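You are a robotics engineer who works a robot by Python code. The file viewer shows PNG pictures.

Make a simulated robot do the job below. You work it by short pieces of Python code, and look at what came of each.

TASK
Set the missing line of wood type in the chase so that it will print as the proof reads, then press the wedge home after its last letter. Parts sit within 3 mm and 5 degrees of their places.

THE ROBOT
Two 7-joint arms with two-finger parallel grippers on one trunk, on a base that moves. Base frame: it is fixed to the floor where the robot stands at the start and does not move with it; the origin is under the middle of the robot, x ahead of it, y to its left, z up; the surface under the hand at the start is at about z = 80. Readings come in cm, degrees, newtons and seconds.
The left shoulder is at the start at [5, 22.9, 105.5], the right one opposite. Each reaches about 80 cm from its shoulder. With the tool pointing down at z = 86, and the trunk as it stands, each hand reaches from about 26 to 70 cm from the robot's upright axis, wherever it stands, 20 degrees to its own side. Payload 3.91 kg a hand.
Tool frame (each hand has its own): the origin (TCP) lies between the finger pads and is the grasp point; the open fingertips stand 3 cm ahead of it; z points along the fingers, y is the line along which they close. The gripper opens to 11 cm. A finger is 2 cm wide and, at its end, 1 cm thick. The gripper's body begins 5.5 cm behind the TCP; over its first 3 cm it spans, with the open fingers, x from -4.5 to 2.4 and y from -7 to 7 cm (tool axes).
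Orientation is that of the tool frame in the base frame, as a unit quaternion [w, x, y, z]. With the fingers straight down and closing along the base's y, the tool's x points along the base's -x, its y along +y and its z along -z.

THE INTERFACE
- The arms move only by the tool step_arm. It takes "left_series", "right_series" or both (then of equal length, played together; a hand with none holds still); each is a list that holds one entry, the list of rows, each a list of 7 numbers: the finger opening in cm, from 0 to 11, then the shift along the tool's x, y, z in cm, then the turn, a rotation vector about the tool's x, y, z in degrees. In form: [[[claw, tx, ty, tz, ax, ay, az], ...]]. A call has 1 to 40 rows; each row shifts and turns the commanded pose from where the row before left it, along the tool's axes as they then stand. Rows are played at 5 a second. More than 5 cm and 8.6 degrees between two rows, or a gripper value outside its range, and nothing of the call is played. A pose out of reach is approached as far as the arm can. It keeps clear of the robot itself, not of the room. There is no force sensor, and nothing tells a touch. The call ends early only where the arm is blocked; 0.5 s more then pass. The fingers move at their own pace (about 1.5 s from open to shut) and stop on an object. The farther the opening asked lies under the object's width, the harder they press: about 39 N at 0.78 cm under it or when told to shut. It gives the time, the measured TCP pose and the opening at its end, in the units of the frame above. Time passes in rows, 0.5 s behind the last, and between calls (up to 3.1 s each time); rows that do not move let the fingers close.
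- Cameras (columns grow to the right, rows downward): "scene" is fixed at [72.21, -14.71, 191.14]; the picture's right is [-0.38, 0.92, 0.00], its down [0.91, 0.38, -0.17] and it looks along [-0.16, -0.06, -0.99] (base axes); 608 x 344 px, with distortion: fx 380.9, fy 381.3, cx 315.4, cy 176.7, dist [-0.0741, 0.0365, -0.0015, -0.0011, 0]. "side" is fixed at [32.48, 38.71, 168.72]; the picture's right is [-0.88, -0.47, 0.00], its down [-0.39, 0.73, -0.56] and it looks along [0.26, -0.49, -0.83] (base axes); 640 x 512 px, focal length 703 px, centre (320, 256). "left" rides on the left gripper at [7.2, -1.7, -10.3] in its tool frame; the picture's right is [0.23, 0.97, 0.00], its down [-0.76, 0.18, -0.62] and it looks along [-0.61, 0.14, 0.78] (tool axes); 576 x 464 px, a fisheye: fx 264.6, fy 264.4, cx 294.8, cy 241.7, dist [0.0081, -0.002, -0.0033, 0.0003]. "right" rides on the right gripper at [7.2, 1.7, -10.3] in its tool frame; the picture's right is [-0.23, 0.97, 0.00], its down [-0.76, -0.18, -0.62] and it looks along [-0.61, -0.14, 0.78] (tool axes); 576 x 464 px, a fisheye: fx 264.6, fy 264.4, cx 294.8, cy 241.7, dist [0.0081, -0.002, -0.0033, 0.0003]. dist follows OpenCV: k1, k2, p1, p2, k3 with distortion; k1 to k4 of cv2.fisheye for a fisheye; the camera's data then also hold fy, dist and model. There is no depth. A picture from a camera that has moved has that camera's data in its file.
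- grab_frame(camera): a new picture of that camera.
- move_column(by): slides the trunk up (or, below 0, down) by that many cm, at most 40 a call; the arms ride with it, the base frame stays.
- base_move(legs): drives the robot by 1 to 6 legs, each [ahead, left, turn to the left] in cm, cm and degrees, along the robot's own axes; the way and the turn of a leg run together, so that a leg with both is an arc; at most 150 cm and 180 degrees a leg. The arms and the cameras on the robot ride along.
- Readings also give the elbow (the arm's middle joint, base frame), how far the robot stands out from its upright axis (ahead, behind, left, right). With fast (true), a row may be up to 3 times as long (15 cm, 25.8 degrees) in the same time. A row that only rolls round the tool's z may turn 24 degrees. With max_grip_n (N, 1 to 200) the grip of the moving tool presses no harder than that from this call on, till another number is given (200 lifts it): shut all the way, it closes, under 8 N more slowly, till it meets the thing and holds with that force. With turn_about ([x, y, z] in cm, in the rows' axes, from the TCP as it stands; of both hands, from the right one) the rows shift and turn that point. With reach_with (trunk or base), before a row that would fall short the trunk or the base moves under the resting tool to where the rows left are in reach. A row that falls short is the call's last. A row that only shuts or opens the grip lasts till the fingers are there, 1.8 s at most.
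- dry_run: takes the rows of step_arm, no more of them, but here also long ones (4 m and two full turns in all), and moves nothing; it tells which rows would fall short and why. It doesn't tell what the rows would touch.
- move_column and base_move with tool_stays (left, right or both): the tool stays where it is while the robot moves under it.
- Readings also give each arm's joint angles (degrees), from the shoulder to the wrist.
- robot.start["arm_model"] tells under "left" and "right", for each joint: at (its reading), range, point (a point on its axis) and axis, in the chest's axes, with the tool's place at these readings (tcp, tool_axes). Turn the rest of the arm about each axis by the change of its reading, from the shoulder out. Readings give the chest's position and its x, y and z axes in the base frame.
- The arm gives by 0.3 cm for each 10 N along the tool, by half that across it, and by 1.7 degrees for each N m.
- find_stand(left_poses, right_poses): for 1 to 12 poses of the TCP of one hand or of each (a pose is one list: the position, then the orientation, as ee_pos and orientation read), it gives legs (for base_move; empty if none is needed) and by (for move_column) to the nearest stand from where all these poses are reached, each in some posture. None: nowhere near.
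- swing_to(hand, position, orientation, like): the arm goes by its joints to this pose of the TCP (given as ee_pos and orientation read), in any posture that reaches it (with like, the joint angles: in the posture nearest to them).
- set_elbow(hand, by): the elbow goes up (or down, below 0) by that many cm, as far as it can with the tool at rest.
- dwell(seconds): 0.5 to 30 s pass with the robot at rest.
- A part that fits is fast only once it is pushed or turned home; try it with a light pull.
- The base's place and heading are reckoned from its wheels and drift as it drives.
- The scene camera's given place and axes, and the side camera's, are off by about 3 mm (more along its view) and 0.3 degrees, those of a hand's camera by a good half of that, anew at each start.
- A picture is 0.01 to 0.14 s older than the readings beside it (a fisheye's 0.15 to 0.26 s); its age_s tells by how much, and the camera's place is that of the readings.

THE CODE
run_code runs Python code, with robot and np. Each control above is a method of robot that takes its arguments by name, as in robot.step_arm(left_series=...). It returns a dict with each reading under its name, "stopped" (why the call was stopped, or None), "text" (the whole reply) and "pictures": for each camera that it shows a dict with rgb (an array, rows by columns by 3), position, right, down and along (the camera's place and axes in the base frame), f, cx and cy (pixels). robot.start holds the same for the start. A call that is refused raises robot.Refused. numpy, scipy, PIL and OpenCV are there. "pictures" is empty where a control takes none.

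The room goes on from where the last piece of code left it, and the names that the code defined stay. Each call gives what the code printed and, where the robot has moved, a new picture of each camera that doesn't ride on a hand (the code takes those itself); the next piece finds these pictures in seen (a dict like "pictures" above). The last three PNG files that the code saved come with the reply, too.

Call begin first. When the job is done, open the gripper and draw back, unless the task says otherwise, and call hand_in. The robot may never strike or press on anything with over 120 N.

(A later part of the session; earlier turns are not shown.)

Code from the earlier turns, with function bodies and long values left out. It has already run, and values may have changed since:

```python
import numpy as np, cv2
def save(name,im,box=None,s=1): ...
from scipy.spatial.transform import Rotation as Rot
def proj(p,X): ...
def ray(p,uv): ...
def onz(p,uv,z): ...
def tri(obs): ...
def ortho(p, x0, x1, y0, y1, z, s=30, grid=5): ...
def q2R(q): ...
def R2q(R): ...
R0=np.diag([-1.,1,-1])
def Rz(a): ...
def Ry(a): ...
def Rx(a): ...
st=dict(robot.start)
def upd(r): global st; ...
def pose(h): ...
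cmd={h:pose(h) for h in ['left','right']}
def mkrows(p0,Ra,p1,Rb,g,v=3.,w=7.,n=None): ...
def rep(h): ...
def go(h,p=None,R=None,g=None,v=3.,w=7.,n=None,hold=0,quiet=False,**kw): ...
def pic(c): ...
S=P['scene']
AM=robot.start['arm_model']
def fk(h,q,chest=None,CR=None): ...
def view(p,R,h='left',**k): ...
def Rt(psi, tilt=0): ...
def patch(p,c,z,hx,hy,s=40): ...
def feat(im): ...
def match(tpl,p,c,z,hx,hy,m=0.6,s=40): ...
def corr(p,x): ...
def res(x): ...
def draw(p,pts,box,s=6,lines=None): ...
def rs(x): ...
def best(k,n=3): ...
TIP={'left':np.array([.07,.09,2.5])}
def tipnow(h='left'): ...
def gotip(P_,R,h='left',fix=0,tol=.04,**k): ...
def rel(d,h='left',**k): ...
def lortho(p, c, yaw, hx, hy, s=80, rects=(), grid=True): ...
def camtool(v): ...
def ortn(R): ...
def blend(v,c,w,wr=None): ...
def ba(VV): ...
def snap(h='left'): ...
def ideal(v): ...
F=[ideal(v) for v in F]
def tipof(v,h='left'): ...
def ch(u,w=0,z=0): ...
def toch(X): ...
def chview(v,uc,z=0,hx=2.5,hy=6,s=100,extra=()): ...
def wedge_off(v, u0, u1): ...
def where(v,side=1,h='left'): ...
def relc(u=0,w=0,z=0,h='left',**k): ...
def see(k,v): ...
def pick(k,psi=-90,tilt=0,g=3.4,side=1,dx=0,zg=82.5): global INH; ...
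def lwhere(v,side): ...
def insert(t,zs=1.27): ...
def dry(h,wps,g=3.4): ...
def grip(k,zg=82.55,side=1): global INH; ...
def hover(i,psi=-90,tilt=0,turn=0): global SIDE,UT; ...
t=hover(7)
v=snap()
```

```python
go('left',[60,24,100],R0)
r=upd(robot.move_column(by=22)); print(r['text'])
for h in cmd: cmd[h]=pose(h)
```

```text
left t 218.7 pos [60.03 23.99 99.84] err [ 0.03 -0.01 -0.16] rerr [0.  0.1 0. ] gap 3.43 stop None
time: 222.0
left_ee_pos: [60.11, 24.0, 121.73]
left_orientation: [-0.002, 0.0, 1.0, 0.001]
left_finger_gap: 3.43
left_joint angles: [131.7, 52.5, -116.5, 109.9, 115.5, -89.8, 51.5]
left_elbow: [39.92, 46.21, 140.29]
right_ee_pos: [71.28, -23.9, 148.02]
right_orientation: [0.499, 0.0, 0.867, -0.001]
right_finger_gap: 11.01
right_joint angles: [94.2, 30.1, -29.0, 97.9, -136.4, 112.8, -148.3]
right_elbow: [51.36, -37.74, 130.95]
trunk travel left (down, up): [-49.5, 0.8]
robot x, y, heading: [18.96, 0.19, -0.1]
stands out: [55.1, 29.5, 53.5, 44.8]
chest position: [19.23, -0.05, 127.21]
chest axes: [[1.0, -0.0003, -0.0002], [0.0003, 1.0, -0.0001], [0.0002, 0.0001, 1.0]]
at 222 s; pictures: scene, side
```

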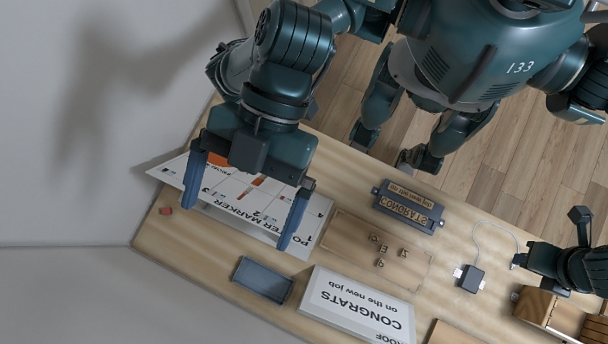

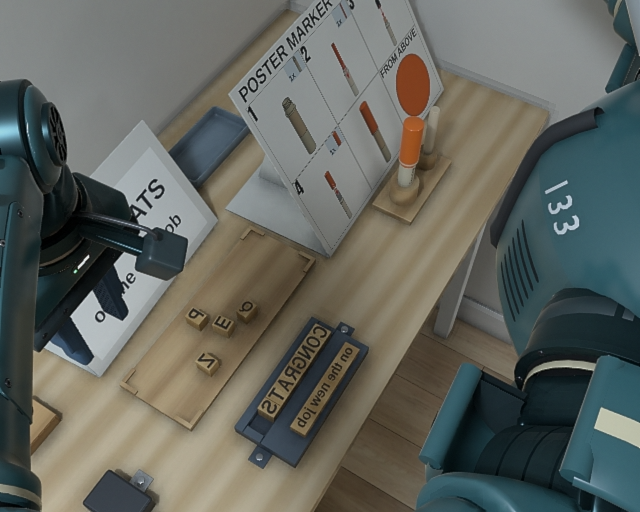

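```python
TIP['right']=np.array([0,0,2.55])
Rv=Ry(-20)@Rt(-90)
dry('right',[([76,-28,132],Ry(-30)@Rt(-45)),([82,-38,118],Rv)],g=5)
go('right',[75,-28,134],Ry(-30)@Rt(-45),g=5)
r=go('right',[81,-38,121],Rv,hold=2); print(r['text'])
W1=pic('right'); W1['tp'],W1['tR']=pose('right'); W1['cmd']=cmd['right']
save('a.png',W1,None,2)
save('b.png',ortho(W1,70,100,-68,-30,80,30,5))
```

```text
every row is in reach
right t 224.0 pos [ 74.99 -28.09 134.08] err [-0.01 -0.09  0.08] rerr [-0.3  0.   0. ] gap 5.05 stop None
right t 226.0 pos [ 80.77 -37.97 121.18] err [-0.23  0.03  0.18] rerr [-0.1 -0.3 -0. ] gap 5.05 stop None
time: 226.0
left_ee_pos: [60.06, 24.19, 121.85]
left_orientation: [-0.001, 0.0, 1.0, 0.0]
left_finger_gap: 3.43
left_joint angles: [132.1, 52.4, -116.2, 109.5, 115.9, -90.3, 51.4]
left_elbow: [39.7, 46.26, 140.01]
right_ee_pos: [80.77, -37.97, 121.18]
right_orientation: [0.125, 0.696, 0.696, 0.124]
right_finger_gap: 5.05
right_joint angles: [86.6, 44.7, -58.1, 64.8, -111.4, 95.6, -75.8]
right_elbow: [47.33, -43.21, 126.66]
right joints allow a turn about the tool's z of: [270.0, -90.0]
trunk travel left (down, up): [-49.5, 0.8]
robot x, y, heading: [18.96, 0.19, -0.1]
stands out: [66.1, 29.5, 53.4, 50.5]
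chest position: [19.1, -0.16, 127.0]
chest axes: [[1.0, -0.0003, 0.0002], [0.0003, 1.0, -0.0002], [-0.0002, 0.0002, 1.0]]
at 226 s; pictures: scene, side, a.png, b.png
```

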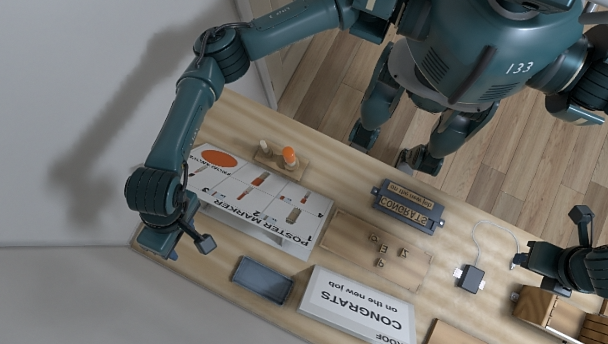

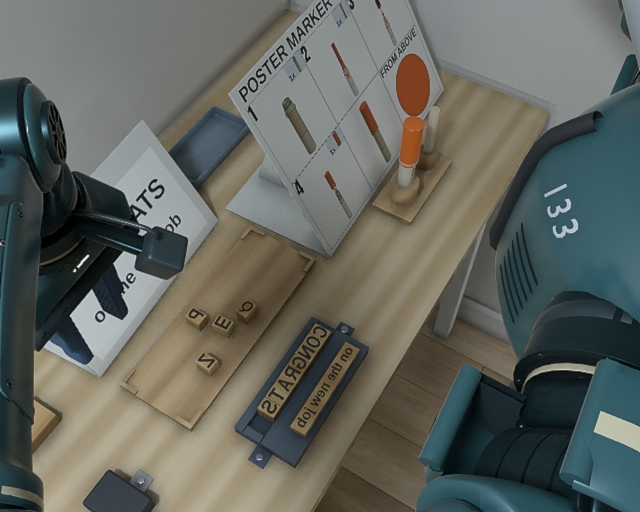

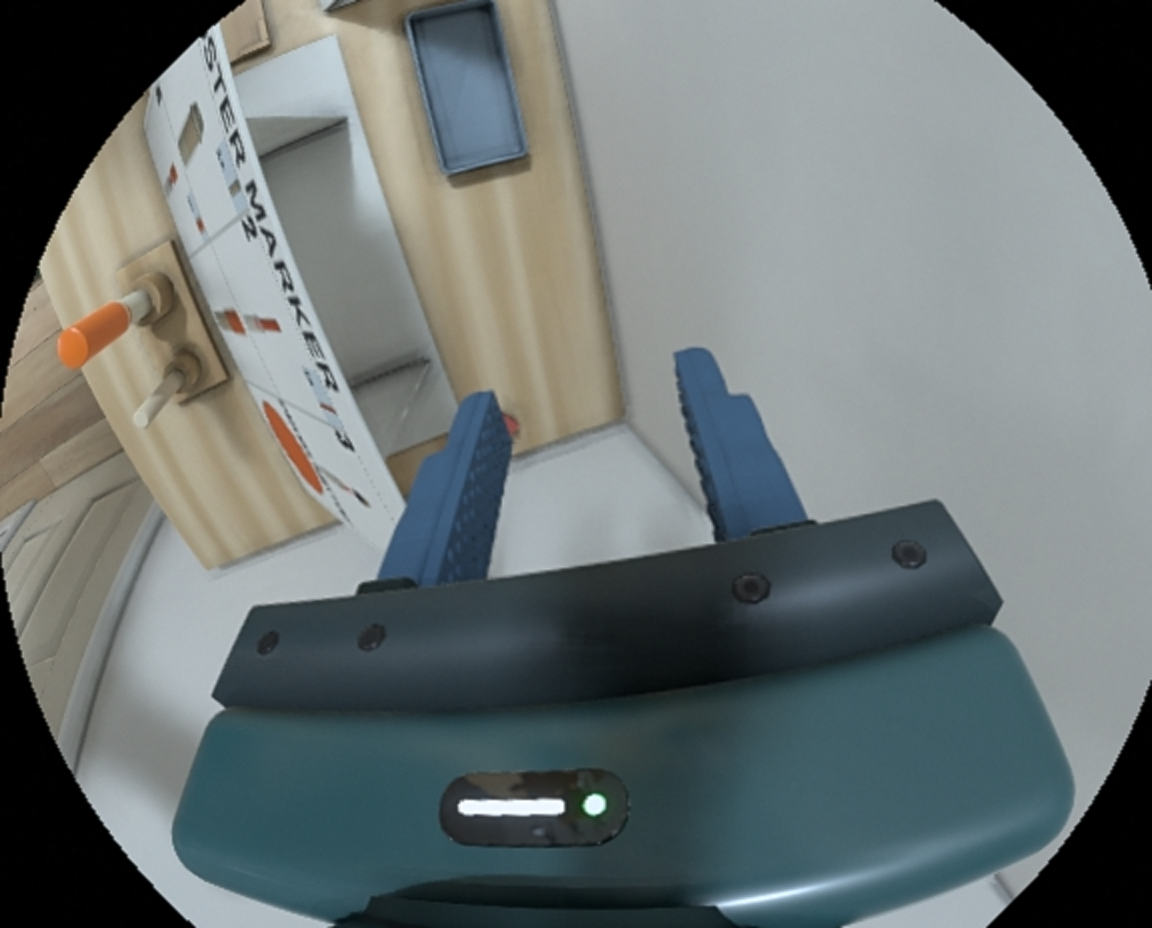

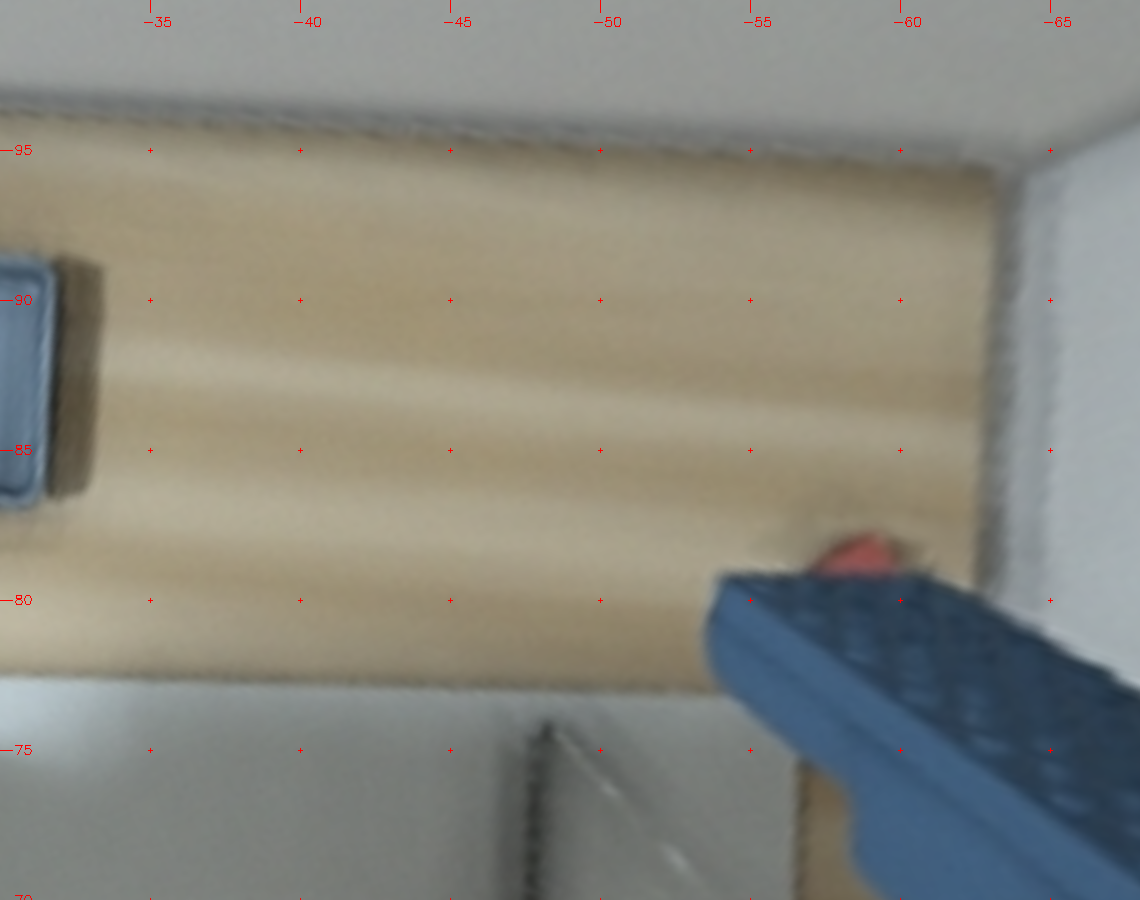

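```python
def rview(p,R,**k):
    go('right',p,R,hold=2,**k); q=pic('right'); q['tp'],q['tR']=pose('right'); q['cmd']=cmd['right']; print(st['right_elbow'],st['stands out'],st['right_joint angles']); return q
W2=rview([85,-44,115],Rv,g=9,v=2)
W3=rview([85,-28,115],Rv,v=2)
save('a.png',W2,None,2)
save('b.png',np.hstack([ortho(W2,75,87,-65,-53,80,55,1),ortho(W3,75,87,-65,-53,80,55,1)]))
save('c.png',W3,None,2)
```

```text
right t 227.6 pos [ 84.97 -44.01 115.07] err [-0.03 -0.01  0.07] rerr [-0.  -0.2  0.2] gap 9.06 stop None
[49.55, -41.01, 126.17] [72.0, 29.5, 53.4, 48.9] [85.5, 39.2, -59.7, 41.2, -112.8, 84.7, -92.0]
right t 229.7 pos [ 84.82 -28.   115.24] err [-0.18  0.    0.24] rerr [-0.1 -0.3 -0. ] gap 9.06 stop None
[51.01, -37.66, 124.61] [72.0, 29.5, 53.4, 45.0] [83.2, 32.3, -62.9, 60.4, -115.4, 88.7, -67.1]
at 230 s; pictures: scene, side, a.png, b.png, c.png
```

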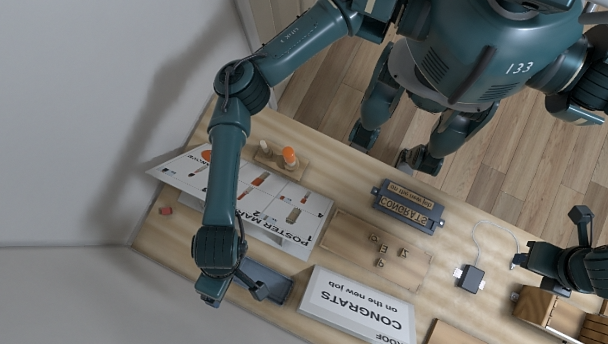

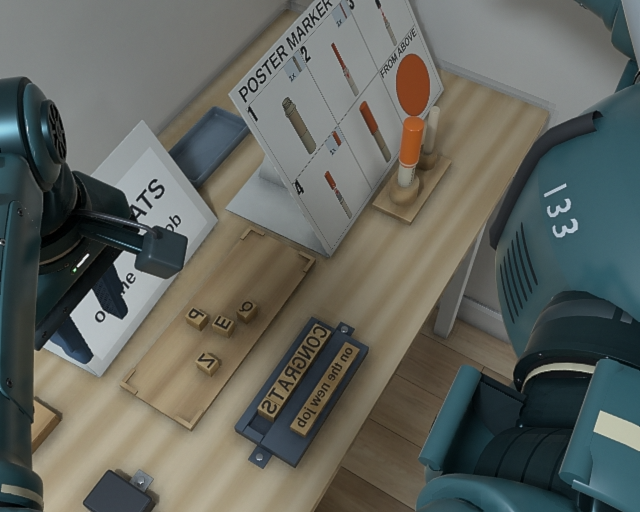

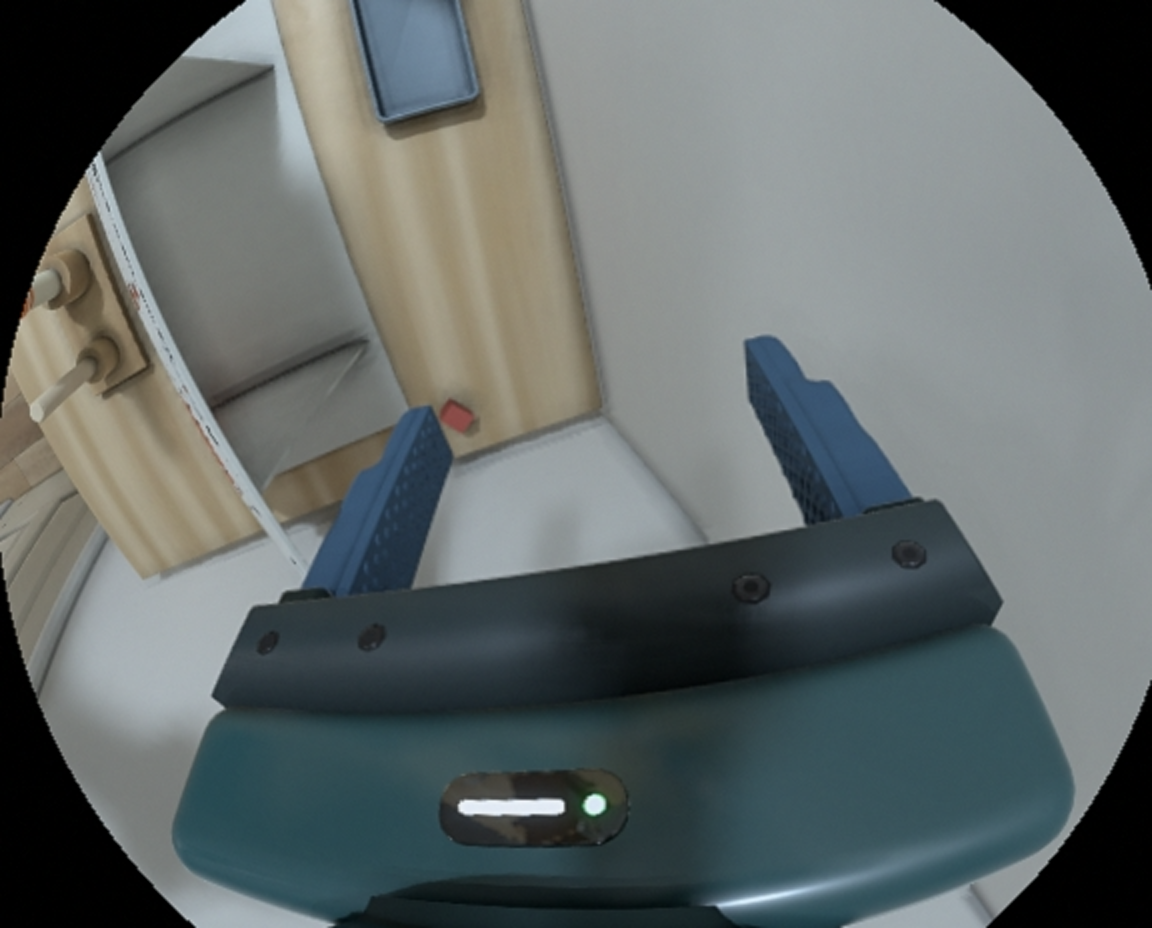

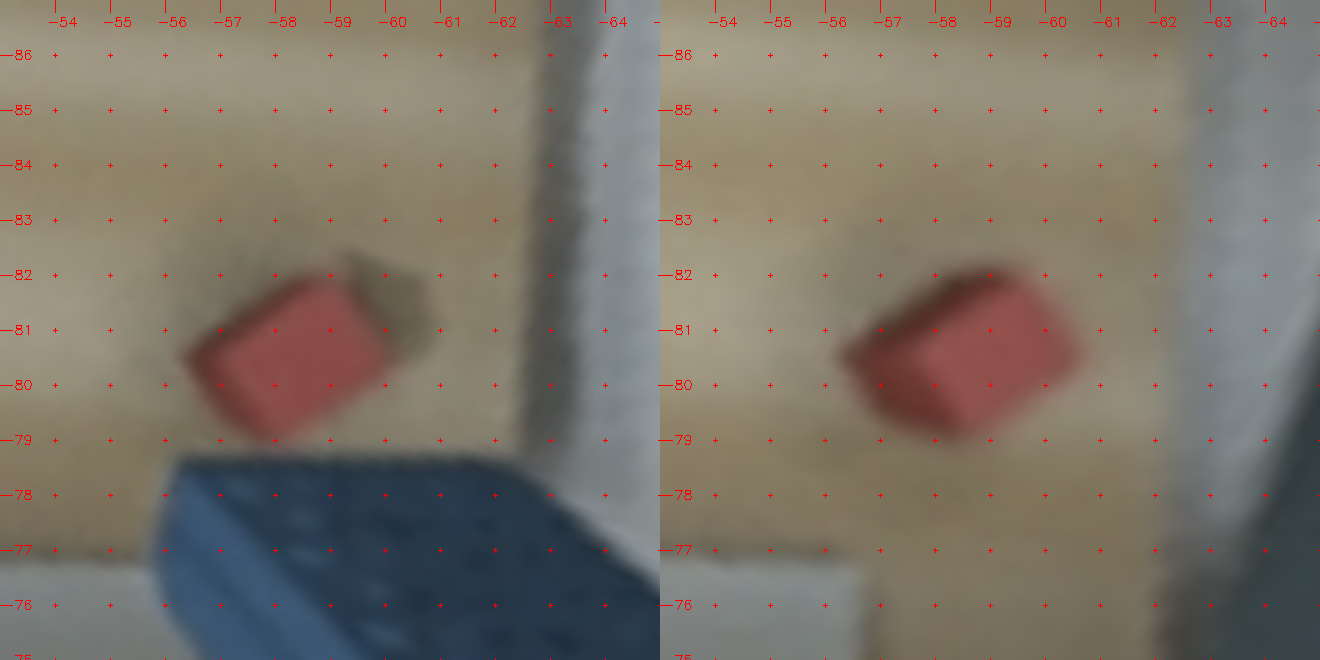

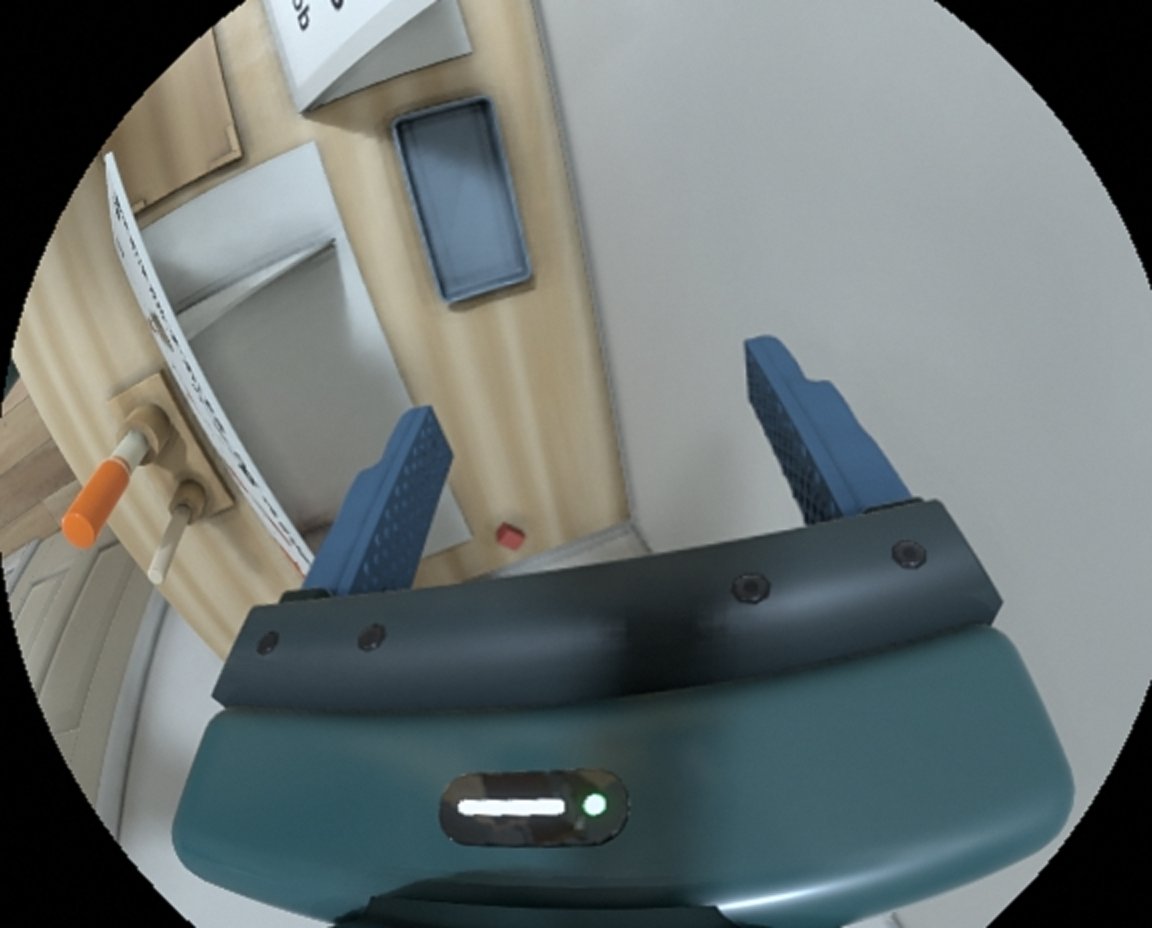

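```python
PTL=np.array([74.0,-14.8,106.06]); PTR=np.array([72.4,-56.6,106.06]); PBL=np.array([58.9,-14.2,80.4]); PBR=np.array([57.55,-55.9,80.4])
ln=[(PTL,PTR),(PBL,PTL),(PBR,PTR)]
save('a.png',np.hstack([draw(W,[PTL,PTR],(0,0,280,330),3,ln) for W in (W1,W3)]))
S3=pic('scene'); D3=pic('side')
save('b.png',S3,(330,0,560,190),5)
save('c.png',ortho(S3,0,60,-40,40,80,15,5))
```

```text
at 230 s; pictures: a.png, b.png, c.png
```

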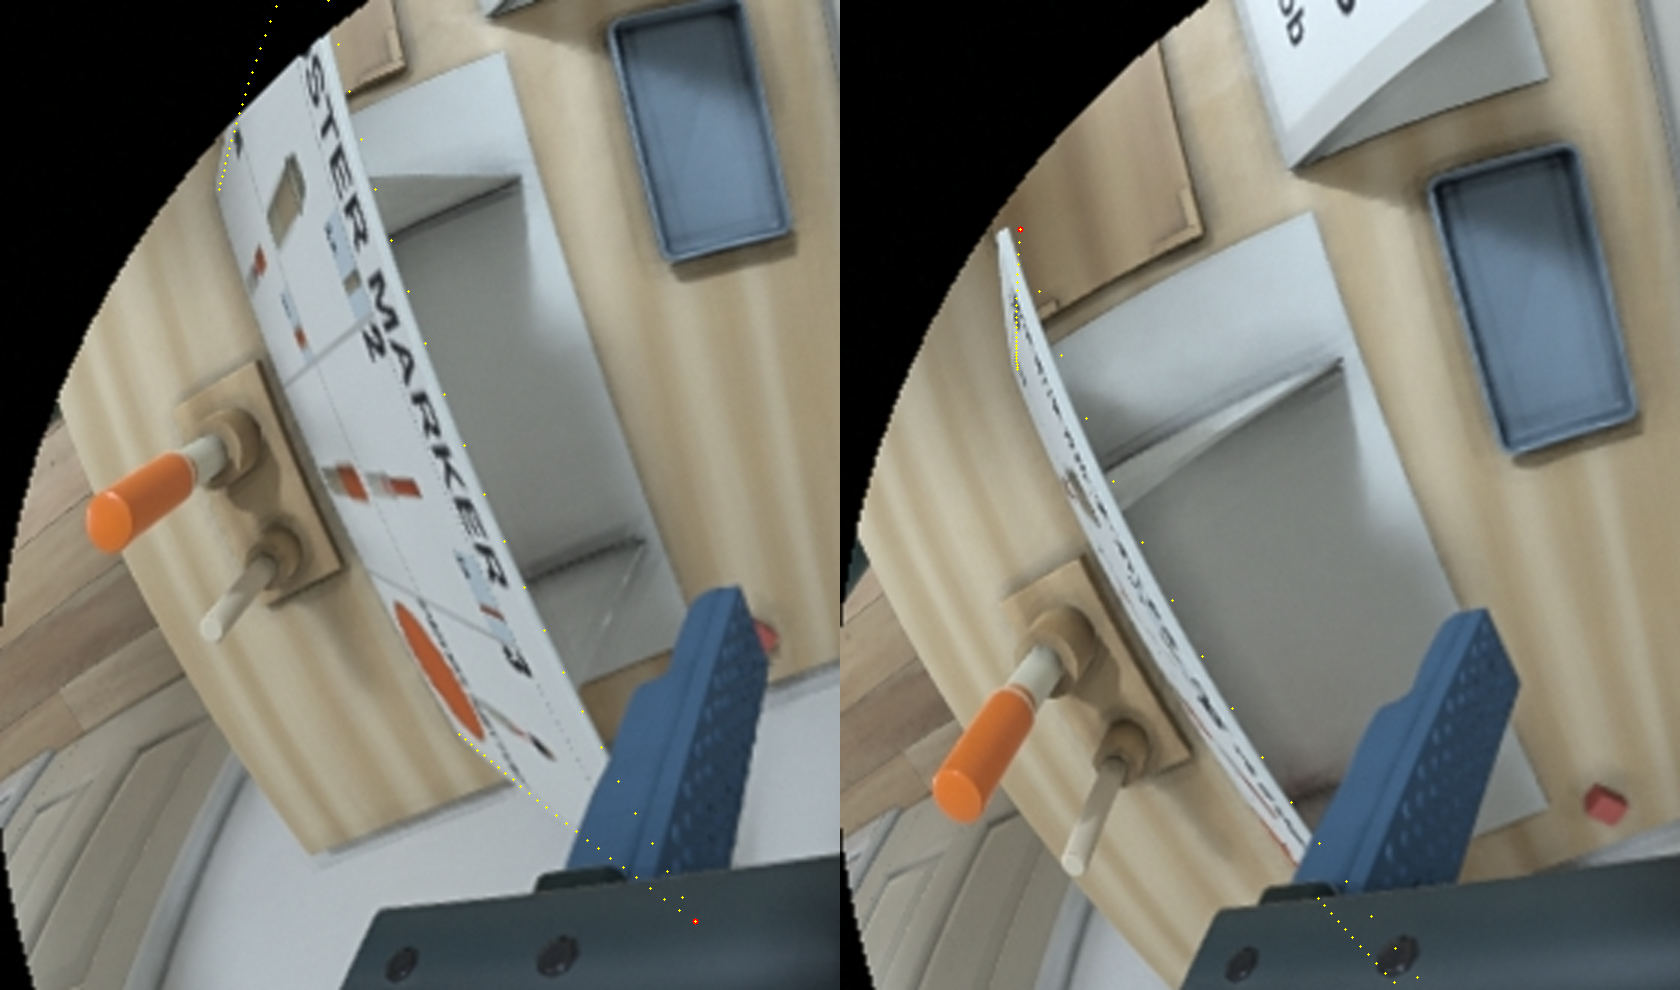

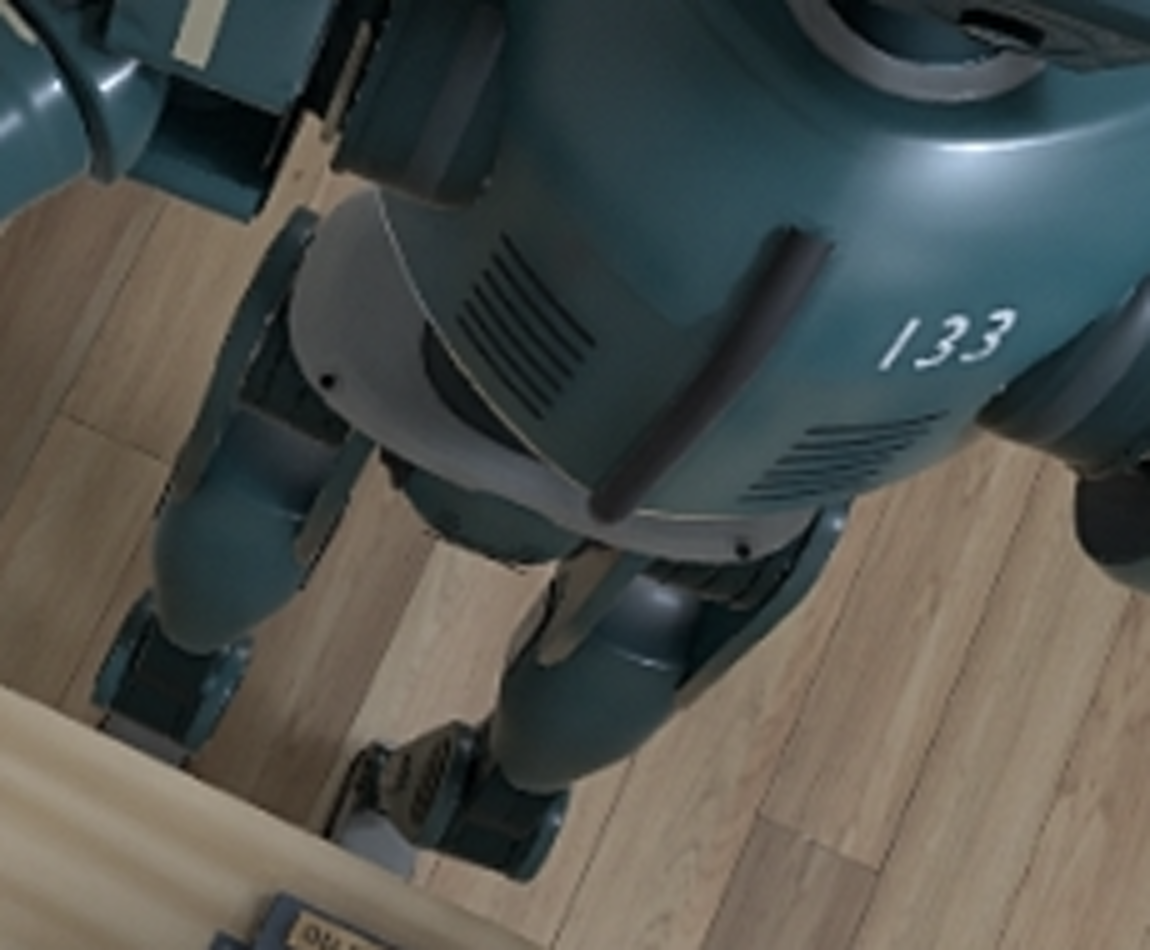

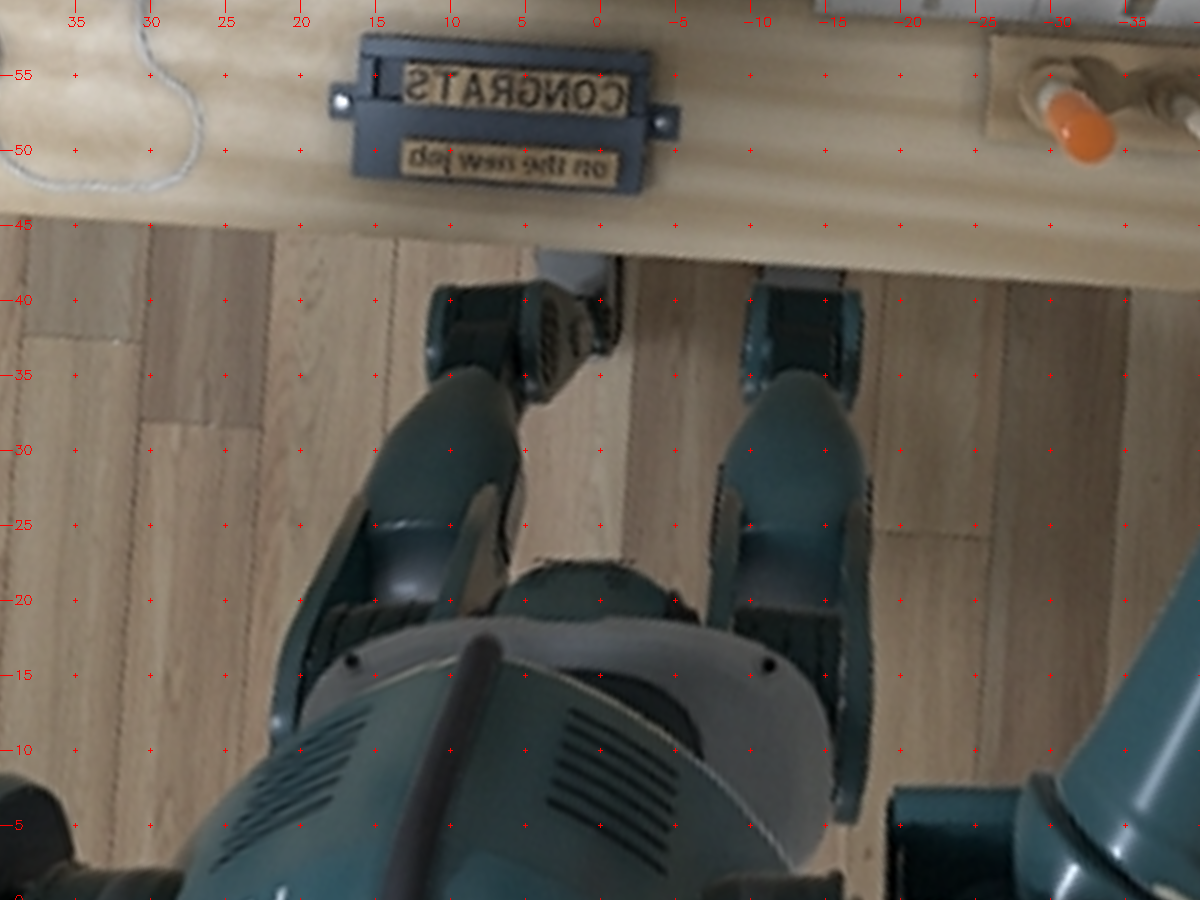

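```python
from scipy.optimize import minimize
WG=np.array([80.55,-57.8,80.0]); WAZ=-53.4
def boarddist(X):
    a=PBR-PBL; a/=np.linalg.norm(a); b=PTL-PBL; b=b-a*(b@a); H=np.linalg.norm(b); b/=H; n=np.cross(a,b)
    d=X-PBL; s=d@a; t=d@b; m=d@n
    return np.sqrt(np.maximum(0,np.maximum(-s,s-42))**2+np.maximum(0,np.maximum(-t,t-H))**2+m**2)-.2
def strutdist(X):
    o=[]
    for y0,xb in ((-22.8,77.0),(-48.2,76.0)):
        e=((X[:,0]-xb)*.92+(X[:,2]-80)*.39); e=np.maximum(e,0); o.append(np.hypot(e,X[:,1]-y0)+np.maximum(0,X[:,2]-100))
    return np.minimum(*o)
def sidewall(X): return X[:,1]-(-62.6-.051*(X[:,0]-81))
def backwall(X): return (94.4+.055*(X[:,1]+62))-X[:,0]
def spheres(h,q,chest,CR):
    pts,t,R=fk(h,q,chest,CR); L=[]
    sh,el,wr=pts[1],pts[3],pts[5]
    for s in np.linspace(0,1,6): L.append((*(sh+(el-sh)*s),8-3*s if s<.3 else 5.0))
    L.append((*el,7.3))
    for s in np.linspace(.15,.9,16): L.append((*(el+(wr-el)*s),4.5 if s<.4 else 3.6))
    L.append((*wr,5.3))
    for z in (-16,-13.5): L.append((*(t+R@[0,0,z]),4.4))
    for y in (-5,-2.5,0,2.5,5):
        for z in (-7,-10): L.append((*(t+R@[0,y,z]),2.7))
    for y in (-1,1):
        for z in (-7.5,-10.5): L.append((*(t+R@[-3,y*1.2,z]),2.2))
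    L.append((*(t+R@[8.2,1.7 if h=='right' else -1.7,-11.5]),2.8))
    return np.array(L),t,R,pts
def clear(h,q,chest,CR):
    L,t,R,pts=spheres(h,q,chest,CR); X=L[:,:3]; r=L[:,3]
    return dict(board=boarddist(X)-r,strut=strutdist(X)-r,side=sidewall(X)-r,back=backwall(X)-r,table=X[:,2]-80-r),t,R,pts
def Rgr(az,tilt,flip=False):
    # closing axis at azimuth az; camera side is az+90; wrist leans to the camera side
    R=Rz(az)@Rt(-90,tilt)
    return R@Rz(180) if flip else R
def solve(h,az,tilt,flip,seed,bxmax=29,ztip=80.75):
    Rg=Rgr(az,tilt,flip); P_=np.r_[WG[:2],ztip]-Rg@[0,0,2.55]
    rng=np.array(AM[h]['range'])
    def un(x): return x[:7]*10,np.array([x[7],x[8],127.3]),Rz(x[9]*5)
    def eq(x):
        _,t,R=fk(h,*un(x)); return np.r_[t-P_,Rot.from_matrix(R@Rg.T).as_rotvec()*20]
    def iq(x):
        c,_,_,_=clear(h,*un(x)); q,ch_,CR=un(x)
        hips=np.array([ch_+CR@[9,y,0] for y in (-15,15)])
        tb=(43.2+.05*hips[:,1])-hips[:,0]-3.0
        sh=np.array([ch_+CR@[a,-31,0] for a in (-3,12)]+[ch_+CR@[-29.5,-18,0]])
        return np.r_[c['board']-x[10],c['side'][:23]-x[10]-1,tb,sidewall(sh)-4]
    b=[((lo+6)/10,(hi-6)/10) for lo,hi in rng]+[(10,40),(-40,20),(-12,12),(-10,10)]
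    b[3]=(2.0,13)
    r=minimize(lambda x:-x[10],seed,method='SLSQP',bounds=b,constraints=[dict(type='eq',fun=eq),dict(type='ineq',fun=iq)],options=dict(maxiter=60))
    c,t,R,pts=clear(h,*un(r.x))
    print(h,az,tilt,flip,r.success,'m',round(r.x[10],1),'q',np.round(r.x[:7]*10),'base',np.round(r.x[7:9],1),round(r.x[9]*5),'el',np.round(pts[3]),'wr',np.round(pts[5],1),{k:round(v.min(),1) for k,v in c.items()})
    return r.x
import time; t0=time.time()
sR=np.array([11,4,-12,5,-9,5,-6,28,-20,3,0.]); sL=np.array([11,3,-12,5,9,-5,0,28,-20,-5,0.])
xr=solve('right',-45,25,False,sR); xl=solve('left',-45,25,False,sL); print(time.time()-t0)
```

```text
right -45 25 False True m 4.8 q [  50.   87. -141.   56.  -34.   46.  -47.] base [ 21.7 -21.1] 60 el [ 71. -43. 124.] wr [ 87.  -51.4 100.3] {'board': np.float64(4.8), 'strut': np.float64(5.2), 'side': np.float64(1.7), 'back': np.float64(1.1), 'table': np.float64(6.7)}
left -45 25 False True m 2.1 q [  72.   37. -129.   36.  158.  -52. -104.] base [ 21.3 -28.6] -60 el [ 71. -34. 118.] wr [ 87.  -51.4 100.3] {'board': np.float64(2.1), 'strut': np.float64(5.2), 'side': np.float64(1.7), 'back': np.float64(2.7), 'table': np.float64(6.7)}
1.3087656497955322
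at 230 s; pictures: none, as the robot has not moved
```

```python
def solve(h,az,tilt,flip,seed,hd=(-60,60),ztip=80.75,tbm=3.5):
    Rg=Rgr(az,tilt,flip); P_=np.r_[WG[:2],ztip]-Rg@[0,0,2.55]
    rng=np.array(AM[h]['range'])
    def un(x): return x[:7]*10,np.array([x[7],x[8],127.3]),Rz(x[9]*5)
    def eq(x):
        _,t,R=fk(h,*un(x)); return np.r_[t-P_,Rot.from_matrix(R@Rg.T).as_rotvec()*20]
    def iq(x):
        c,_,_,_=clear(h,*un(x)); q,ch_,CR=un(x)
        hips=np.array([ch_+CR@[a,y,0] for y in (-18,18) for a in (8,-8)])
        tb=(43.0+.05*hips[:,1])-hips[:,0]-tbm
        sh=np.array([ch_+CR@[a,-31,0] for a in (-3,12)]+[ch_+CR@[-29.5,-18,0]])
        return np.r_[c['board']-x[10],c['side'][:23]-x[10]-1,tb,sidewall(sh)-5]
    b=[((lo+6)/10,(hi-6)/10) for lo,hi in rng]+[(10,40),(-40,20),(hd[0]/5,hd[1]/5),(-10,10)]
    b[3]=(2.0,13)
    r=minimize(lambda x:-x[10],seed,method='SLSQP',bounds=b,constraints=[dict(type='eq',fun=eq),dict(type='ineq',fun=iq)],options=dict(maxiter=60))
    c,t,R,pts=clear(h,*un(r.x))
    print(az,tilt,r.success,'m %.1f'%r.x[10],'q',np.round(r.x[:7]*10).astype(int).tolist(),'base',np.round(r.x[7:9],1),round(r.x[9]*5),'el',np.round(pts[3]),'wr',np.round(pts[5],1),' '.join('%s %.1f'%(k,v.min()) for k,v in c.items()))
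    return r.x
for hd in (20,40,60,80):
    for az,tilt in ((-50,22),(-40,22),(-40,28),(-33,25)):
        solve('right',az,tilt,False,xr,(hd-.1,hd+.1))
```

```text
-50 22 True m 1.5 q [77, 46, -141, 43, -58, 64, -29] base [ 24.1 -19.5] 20 el [ 64. -52. 121.] wr [ 86.7 -52.6 100.7] board 1.5 strut 5.6 side 0.9 back 0.7 table 6.9
-40 22 True m 1.3 q [79, 48, -141, 48, -65, 61, -34] base [ 24.2 -18.7] 20 el [ 64. -52. 122.] wr [ 85.7 -51.6 100.7] board 1.3 strut 4.8 side 1.9 back 2.2 table 6.9
-40 28 True m 1.3 q [77, 40, -141, 44, -65, 68, -30] base [ 24.  -22.5] 20 el [ 65. -52. 120.] wr [ 87.1 -50.   99.8] board 1.3 strut 4.8 side 2.3 back 1.6 table 6.5
-33 25 True m 1.2 q [79, 46, -141, 51, -70, 62, -34] base [ 24.1 -19.7] 20 el [ 64. -52. 122.] wr [ 85.5 -50.2 100.3] board 1.2 strut 4.3 side 2.2 back 3.1 table 6.7
-50 22 True m 2.5 q [73, 69, -141, 48, -53, 59, -32] base [ 20.3 -21.2] 40 el [ 66. -50. 122.] wr [ 86.7 -52.6 100.7] board 2.5 strut 5.6 side 0.9 back 0.7 table 6.9
-40 22 True m 2.2 q [76, 71, -141, 54, -62, 56, -35] base [ 20.3 -21.2] 40 el [ 66. -51. 123.] wr [ 85.7 -51.6 100.7] board 2.2 strut 4.8 side 1.9 back 2.2 table 6.9
-40 28 True m 2.2 q [72, 66, -141, 48, -61, 61, -35] base [ 20.3 -21.2] 40 el [ 66. -49. 122.] wr [ 87.1 -50.   99.8] board 2.2 strut 4.8 side 2.6 back 1.6 table 6.5
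-33 25 True m 2.0 q [76, 70, -141, 55, -68, 56, -36] base [ 20.3 -21.2] 40 el [ 66. -50. 123.] wr [ 85.5 -50.2 100.3] board 2.0 strut 4.3 side 3.1 back 3.1 table 6.7
-50 22 True m 3.0 q [37, 80, -141, 40, -8, 52, -58] base [ 18.8 -19.9] 60 el [ 69. -40. 121.] wr [ 86.7 -52.6 100.7] board 3.0 strut 5.6 side 0.9 back 0.7 table 6.9
-40 22 True m 3.1 q [44, 84, -141, 48, -20, 46, -61] base [ 18.8 -19.9] 60 el [ 69. -41. 123.] wr [ 85.7 -51.6 100.7] board 3.1 strut 4.8 side 1.9 back 2.2 table 6.9
-40 28 True m 2.9 q [42, 80, -141, 43, -23, 51, -56] base [ 18.8 -19.9] 60 el [ 69. -39. 121.] wr [ 87.1 -50.   99.8] board 2.9 strut 4.8 side 2.6 back 1.6 table 6.5
-33 25 True m 3.0 q [48, 85, -141, 51, -32, 44, -58] base [ 18.8 -19.9] 60 el [ 69. -41. 123.] wr [ 85.5 -50.2 100.3] board 3.0 strut 4.3 side 3.1 back 3.1 table 6.7
-50 22 True m 2.3 q [-60, 67, -45, 32, -5, 55, -65] base [ 19.5 -22.9] 80 el [ 69. -37. 119.] wr [ 86.7 -52.6 100.7] board 2.3 strut 5.6 side 0.9 back 0.7 table 6.9
-40 22 True m 2.9 q [-60, 72, -53, 41, 4, 46, -76] base [ 19.5 -22.9] 80 el [ 70. -36. 121.] wr [ 85.7 -51.6 100.7] board 2.9 strut 4.8 side 1.9 back 2.2 table 6.9
-40 28 True m 2.5 q [-60, 70, -41, 37, -19, 51, -63] base [ 19.5 -22.9] 80 el [ 69. -37. 120.] wr [ 87.1 -50.   99.8] board 2.5 strut 4.8 side 2.6 back 1.6 table 6.5
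-33 25 True m 3.0 q [-58, 75, -56, 46, 1, 42, -78] base [ 19.5 -22.9] 80 el [ 71. -35. 121.] wr [ 85.5 -50.2 100.3] board 3.0 strut 4.3 side 3.1 back 3.1 table 6.7
at 230 s; pictures: none, as the robot has not moved
```

```python
def azline(p,uv,off=(0,0)):
    d=ray(p,uv)[:,:2]; d/=np.linalg.norm(d,axis=1,keepdims=True); print(np.degrees(np.arctan2(d[:,1],d[:,0]))); d=d.mean(0); return p['position'][:2]+off,d/np.linalg.norm(d)
ls=[azline(W1,np.array([(665,470),(700,510)])/2),azline(W2,np.array([(660,480),(705,540)])/2),azline(S,[(60,246.7),(5,247)],(-.4,.2))]
save('a.png',W3,(200,200,400,330),6)
save('b.png',W2,(200,170,400,300),6)
A=sum(np.eye(2)-np.outer(d,d) for _,d in ls); b=sum((np.eye(2)-np.outer(d,d))@p for p,d in ls); print('corner',np.linalg.solve(A,b))
# gripper body corners in tool axes, on the plane x=2.4
v=F[0]
for uv in [(227,515),(165,622),(932,622),(972,715),(176,647),(97,805),(965,730),(1010,865)]:
    d=v['tR'].T@ray(v,np.array(uv)/2)[0]; c_=v['tR'].T@(v['position']-v['tp']); print(uv,np.round(c_+d*(2.4-c_[0])/d[0],1))
```

```text
[-65.75829687 -65.76056811]
[-67.38627388 -67.92686362]
[-65.90806082 -66.02325823]
corner [ 95.83929965 -68.35598795]
(227, 515) [ 2.4 -5.3 -6.1]
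(165, 622) [ 2.4 -5.3 -7.9]
(932, 622) [ 2.4  5.4 -6.1]
(972, 715) [ 2.4  5.4 -7.9]
(176, 647) [ 2.4 -5.  -8.1]
(97, 805) [  2.4  -5.1 -10.1]
(965, 730) [ 2.4  5.1 -8.1]
(1010, 865) [  2.4   5.1 -10.3]
at 230 s; pictures: a.png, b.png
```

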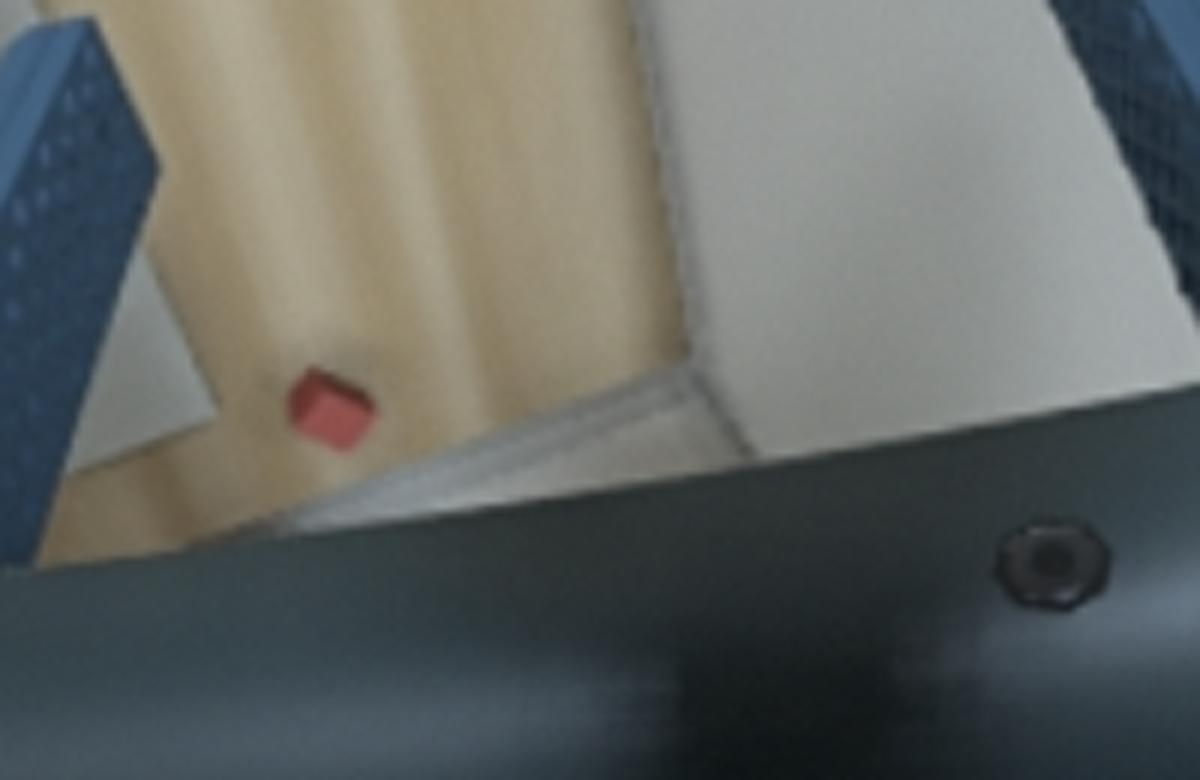

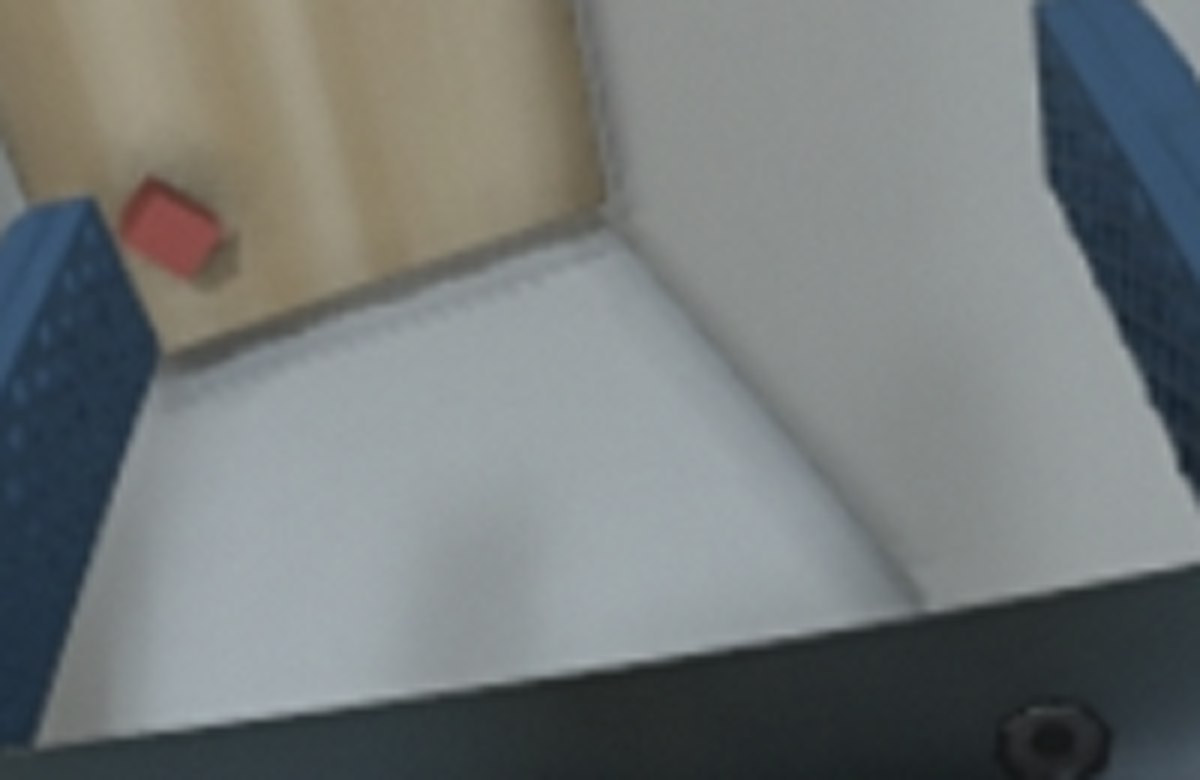

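```python
def spheres(h,q,chest,CR):
    pts,t,R=fk(h,q,chest,CR); L=[]
    sh,el,wr=pts[1],pts[3],pts[5]
    for s in np.linspace(0,1,6): L.append((*(sh+(el-sh)*s),8-3*s if s<.3 else 5.0))
    L.append((*el,7.3))
    for s in np.linspace(.15,.9,16): L.append((*(el+(wr-el)*s),4.5 if s<.4 else 3.6))
    L.append((*wr,5.3))
    for z in (-16,-13.5): L.append((*(t+R@[0,0,z]),4.4))
    for y in (-5,0,5):
        for x in (-2,2):
            for z in (-6,-8.5,-11): L.append((*(t+R@[x,y,z]),.8))
    for y in (-1,1):
        for z in (-7.5,-10.5): L.append((*(t+R@[-3,y*1.2,z]),2.2))
    L.append((*(t+R@[8.2,1.9 if h=='right' else -1.9,-11.5]),2.8))
    for y in (-3,3):
        for z in (-3,1): L.append((*(t+R@[0,y,z]),1.4))
    return np.array(L),t,R,pts
def ik(h,P_,Rg,seed,chest,CR,wq=.002,cap=6):
    rng=np.array(AM[h]['range'])
    def eq(x):
        _,t,R=fk(h,x[:7]*10,chest,CR); return np.r_[t-P_,Rot.from_matrix(R@Rg.T).as_rotvec()*20]
    def iq(x):
        c,_,_,_=clear(h,x[:7]*10,chest,CR); return np.r_[c['board'][:23]-x[7],c['side'][:23]-x[7]-1]
    b=[((lo+5)/10,(hi-5)/10) for lo,hi in rng]+[(-10,cap)]
    r=minimize(lambda x:-x[7]+wq*np.sum((x[:7]*10-seed)**2),np.r_[np.array(seed)/10,0],method='SLSQP',bounds=b,constraints=[dict(type='eq',fun=eq),dict(type='ineq',fun=iq)],options=dict(maxiter=80))
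    return r.x[:7]*10,r.success
def show(h,q,chest=None,CR=None):
    if chest is None: chest=np.array(st['chest position']); CR=np.array(st['chest axes']).T
    c,t,R,pts=clear(h,q,chest,CR); print('q',np.round(q).astype(int).tolist(),'tcp',np.round(t,1),'el',np.round(pts[3]),' '.join('%s %.1f'%(k,v.min()) for k,v in c.items())); return c
Rg=Rgr(-47,21)
for bx,by,hd in ((20,-17,50),(21,-19,50),(21,-18,55)):
    print(bx,by,hd); chs=np.array([bx,by,127.3]); q=np.array([60,78,-141,48,-40,52,-45.])
    for tp in ([80.55,-57.8,80.75],[80.55,-57.3,86],[81,-55,94],[81.5,-52,103],[81.5,-50,112]):
        q,ok=ik('right',np.array(tp)-Rg@[0,0,2.55],Rg,q,chs,Rz(hd),wq=.0005); print(ok,end=' '); show('right',q,chs,Rz(hd))
```

```text
20 -17 50
True q [58, 79, -142, 44, -34, 52, -50] tcp [ 81.2 -57.2  83.1] el [ 67. -44. 122.] board 2.7 strut 6.5 side 1.4 back 1.1 table 0.8
True q [60, 93, -120, 56, -63, 60, -38] tcp [ 81.2 -56.7  88.4] el [ 64. -48. 126.] board 5.3 strut 7.2 side 1.9 back 1.1 table 6.0
True q [7, 105, -68, 69, -58, 62, -36] tcp [ 81.7 -54.4  96.4] el [ 64. -47. 134.] board 5.3 strut 8.6 side 4.2 back 0.8 table 14.0
True q [8, 117, -62, 77, -56, 71, -33] tcp [ 82.2 -51.4 105.4] el [ 62. -47. 140.] board 5.6 strut 16.2 side 7.2 back 0.5 table 23.0
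True q [9, 126, -56, 79, -53, 80, -34] tcp [ 82.2 -49.4 114.4] el [ 60. -46. 144.] board 8.5 strut 24.4 side 8.5 back 0.6 table 32.0
21 -19 50
True q [65, 83, -142, 53, -47, 50, -41] tcp [ 81.2 -57.2  83.1] el [ 68. -47. 124.] board 3.4 strut 6.5 side 1.4 back 1.1 table 0.8
True q [55, 95, -112, 63, -68, 60, -32] tcp [ 81.2 -56.7  88.4] el [ 65. -51. 127.] board 5.6 strut 7.2 side 1.9 back 1.1 table 6.0
True q [-7, 109, -60, 75, -52, 57, -34] tcp [ 81.7 -54.4  96.4] el [ 66. -48. 136.] board 5.3 strut 8.6 side 4.2 back 0.8 table 14.0
True q [-3, 122, -58, 82, -48, 64, -33] tcp [ 82.2 -51.4 105.4] el [ 64. -46. 142.] board 5.6 strut 16.2 side 7.2 back 0.5 table 23.0
True q [0, 132, -56, 84, -44, 74, -35] tcp [ 82.2 -49.4 114.4] el [ 61. -45. 147.] board 8.5 strut 26.4 side 9.2 back 0.6 table 32.0
21 -18 55
True q [53, 85, -142, 50, -30, 47, -52] tcp [ 81.2 -57.2  83.1] el [ 69. -43. 124.] board 3.7 strut 6.5 side 1.4 back 1.1 table 0.8
True q [54, 98, -122, 61, -57, 55, -39] tcp [ 81.2 -56.7  88.4] el [ 66. -47. 128.] board 6.1 strut 7.2 side 1.9 back 1.1 table 6.0
True q [28, 109, -91, 74, -59, 60, -35] tcp [ 81.7 -54.4  96.4] el [ 65. -47. 135.] board 5.3 strut 8.6 side 4.2 back 0.8 table 14.0
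True q [24, 120, -77, 81, -60, 70, -32] tcp [ 82.2 -51.4 105.4] el [ 62. -47. 140.] board 5.6 strut 16.2 side 7.0 back 0.5 table 23.0
True q [23, 129, -68, 84, -57, 81, -32] tcp [ 82.2 -49.4 114.4] el [ 60. -47. 144.] board 8.5 strut 23.5 side 7.5 back 0.6 table 32.0
at 230 s; pictures: none, as the robot has not moved
```

```python
go('right',[80,-28,128],Rv,g=4.2)
go('right',[68,-28,134],Ry(-20)@Rz(-90)@R0)
go('left',[54,20,126],R0)
print(st['stands out'])
r=upd(robot.base_move(legs=[[-6,0,0],[0,0,53]])); print(r['text'])
for h in cmd: cmd[h]=pose(h)
```

```text
right t 231.1 pos [ 79.95 -28.05 128.1 ] err [-0.05 -0.05  0.1 ] rerr [ 0.  -0.4 -0. ] gap 4.2 stop None
right t 232.6 pos [ 67.96 -28.25 134.26] err [-0.04 -0.25  0.26] rerr [-0.2 -0.4 -0. ] gap 4.2 stop None
left t 233.7 pos [ 53.85  20.09 126.15] err [-0.15  0.09  0.15] rerr [ 0.2 -0.2  0.1] gap 3.43 stop None
[52.8, 29.5, 52.5, 52.7]
time: 237.1
left_ee_pos: [17.77, 39.88, 126.22]
left_orientation: [0.001, -0.451, 0.892, 0.002]
left_finger_gap: 3.43
left_joint angles: [138.3, 51.2, -110.5, 118.5, 123.8, -92.9, 62.8]
left_elbow: [-11.93, 43.0, 142.42]
right_ee_pos: [64.98, 22.5, 134.23]
right_orientation: [0.055, 0.308, 0.935, 0.166]
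right_finger_gap: 4.2
right_joint angles: [115.2, 51.6, -78.5, 92.8, -86.1, 105.3, -48.0]
right_elbow: [64.41, -8.2, 136.78]
trunk travel left (down, up): [-49.4, 0.9]
robot x, y, heading: [12.98, -0.02, 53.8]
stands out: [52.8, 29.5, 52.5, 52.7]
chest position: [13.17, -0.06, 127.45]
chest axes: [[0.5949, 0.8038, 0.0], [-0.8038, 0.5949, 0.0003], [0.0002, -0.0002, 1.0]]
at 237 s; pictures: scene, side
```

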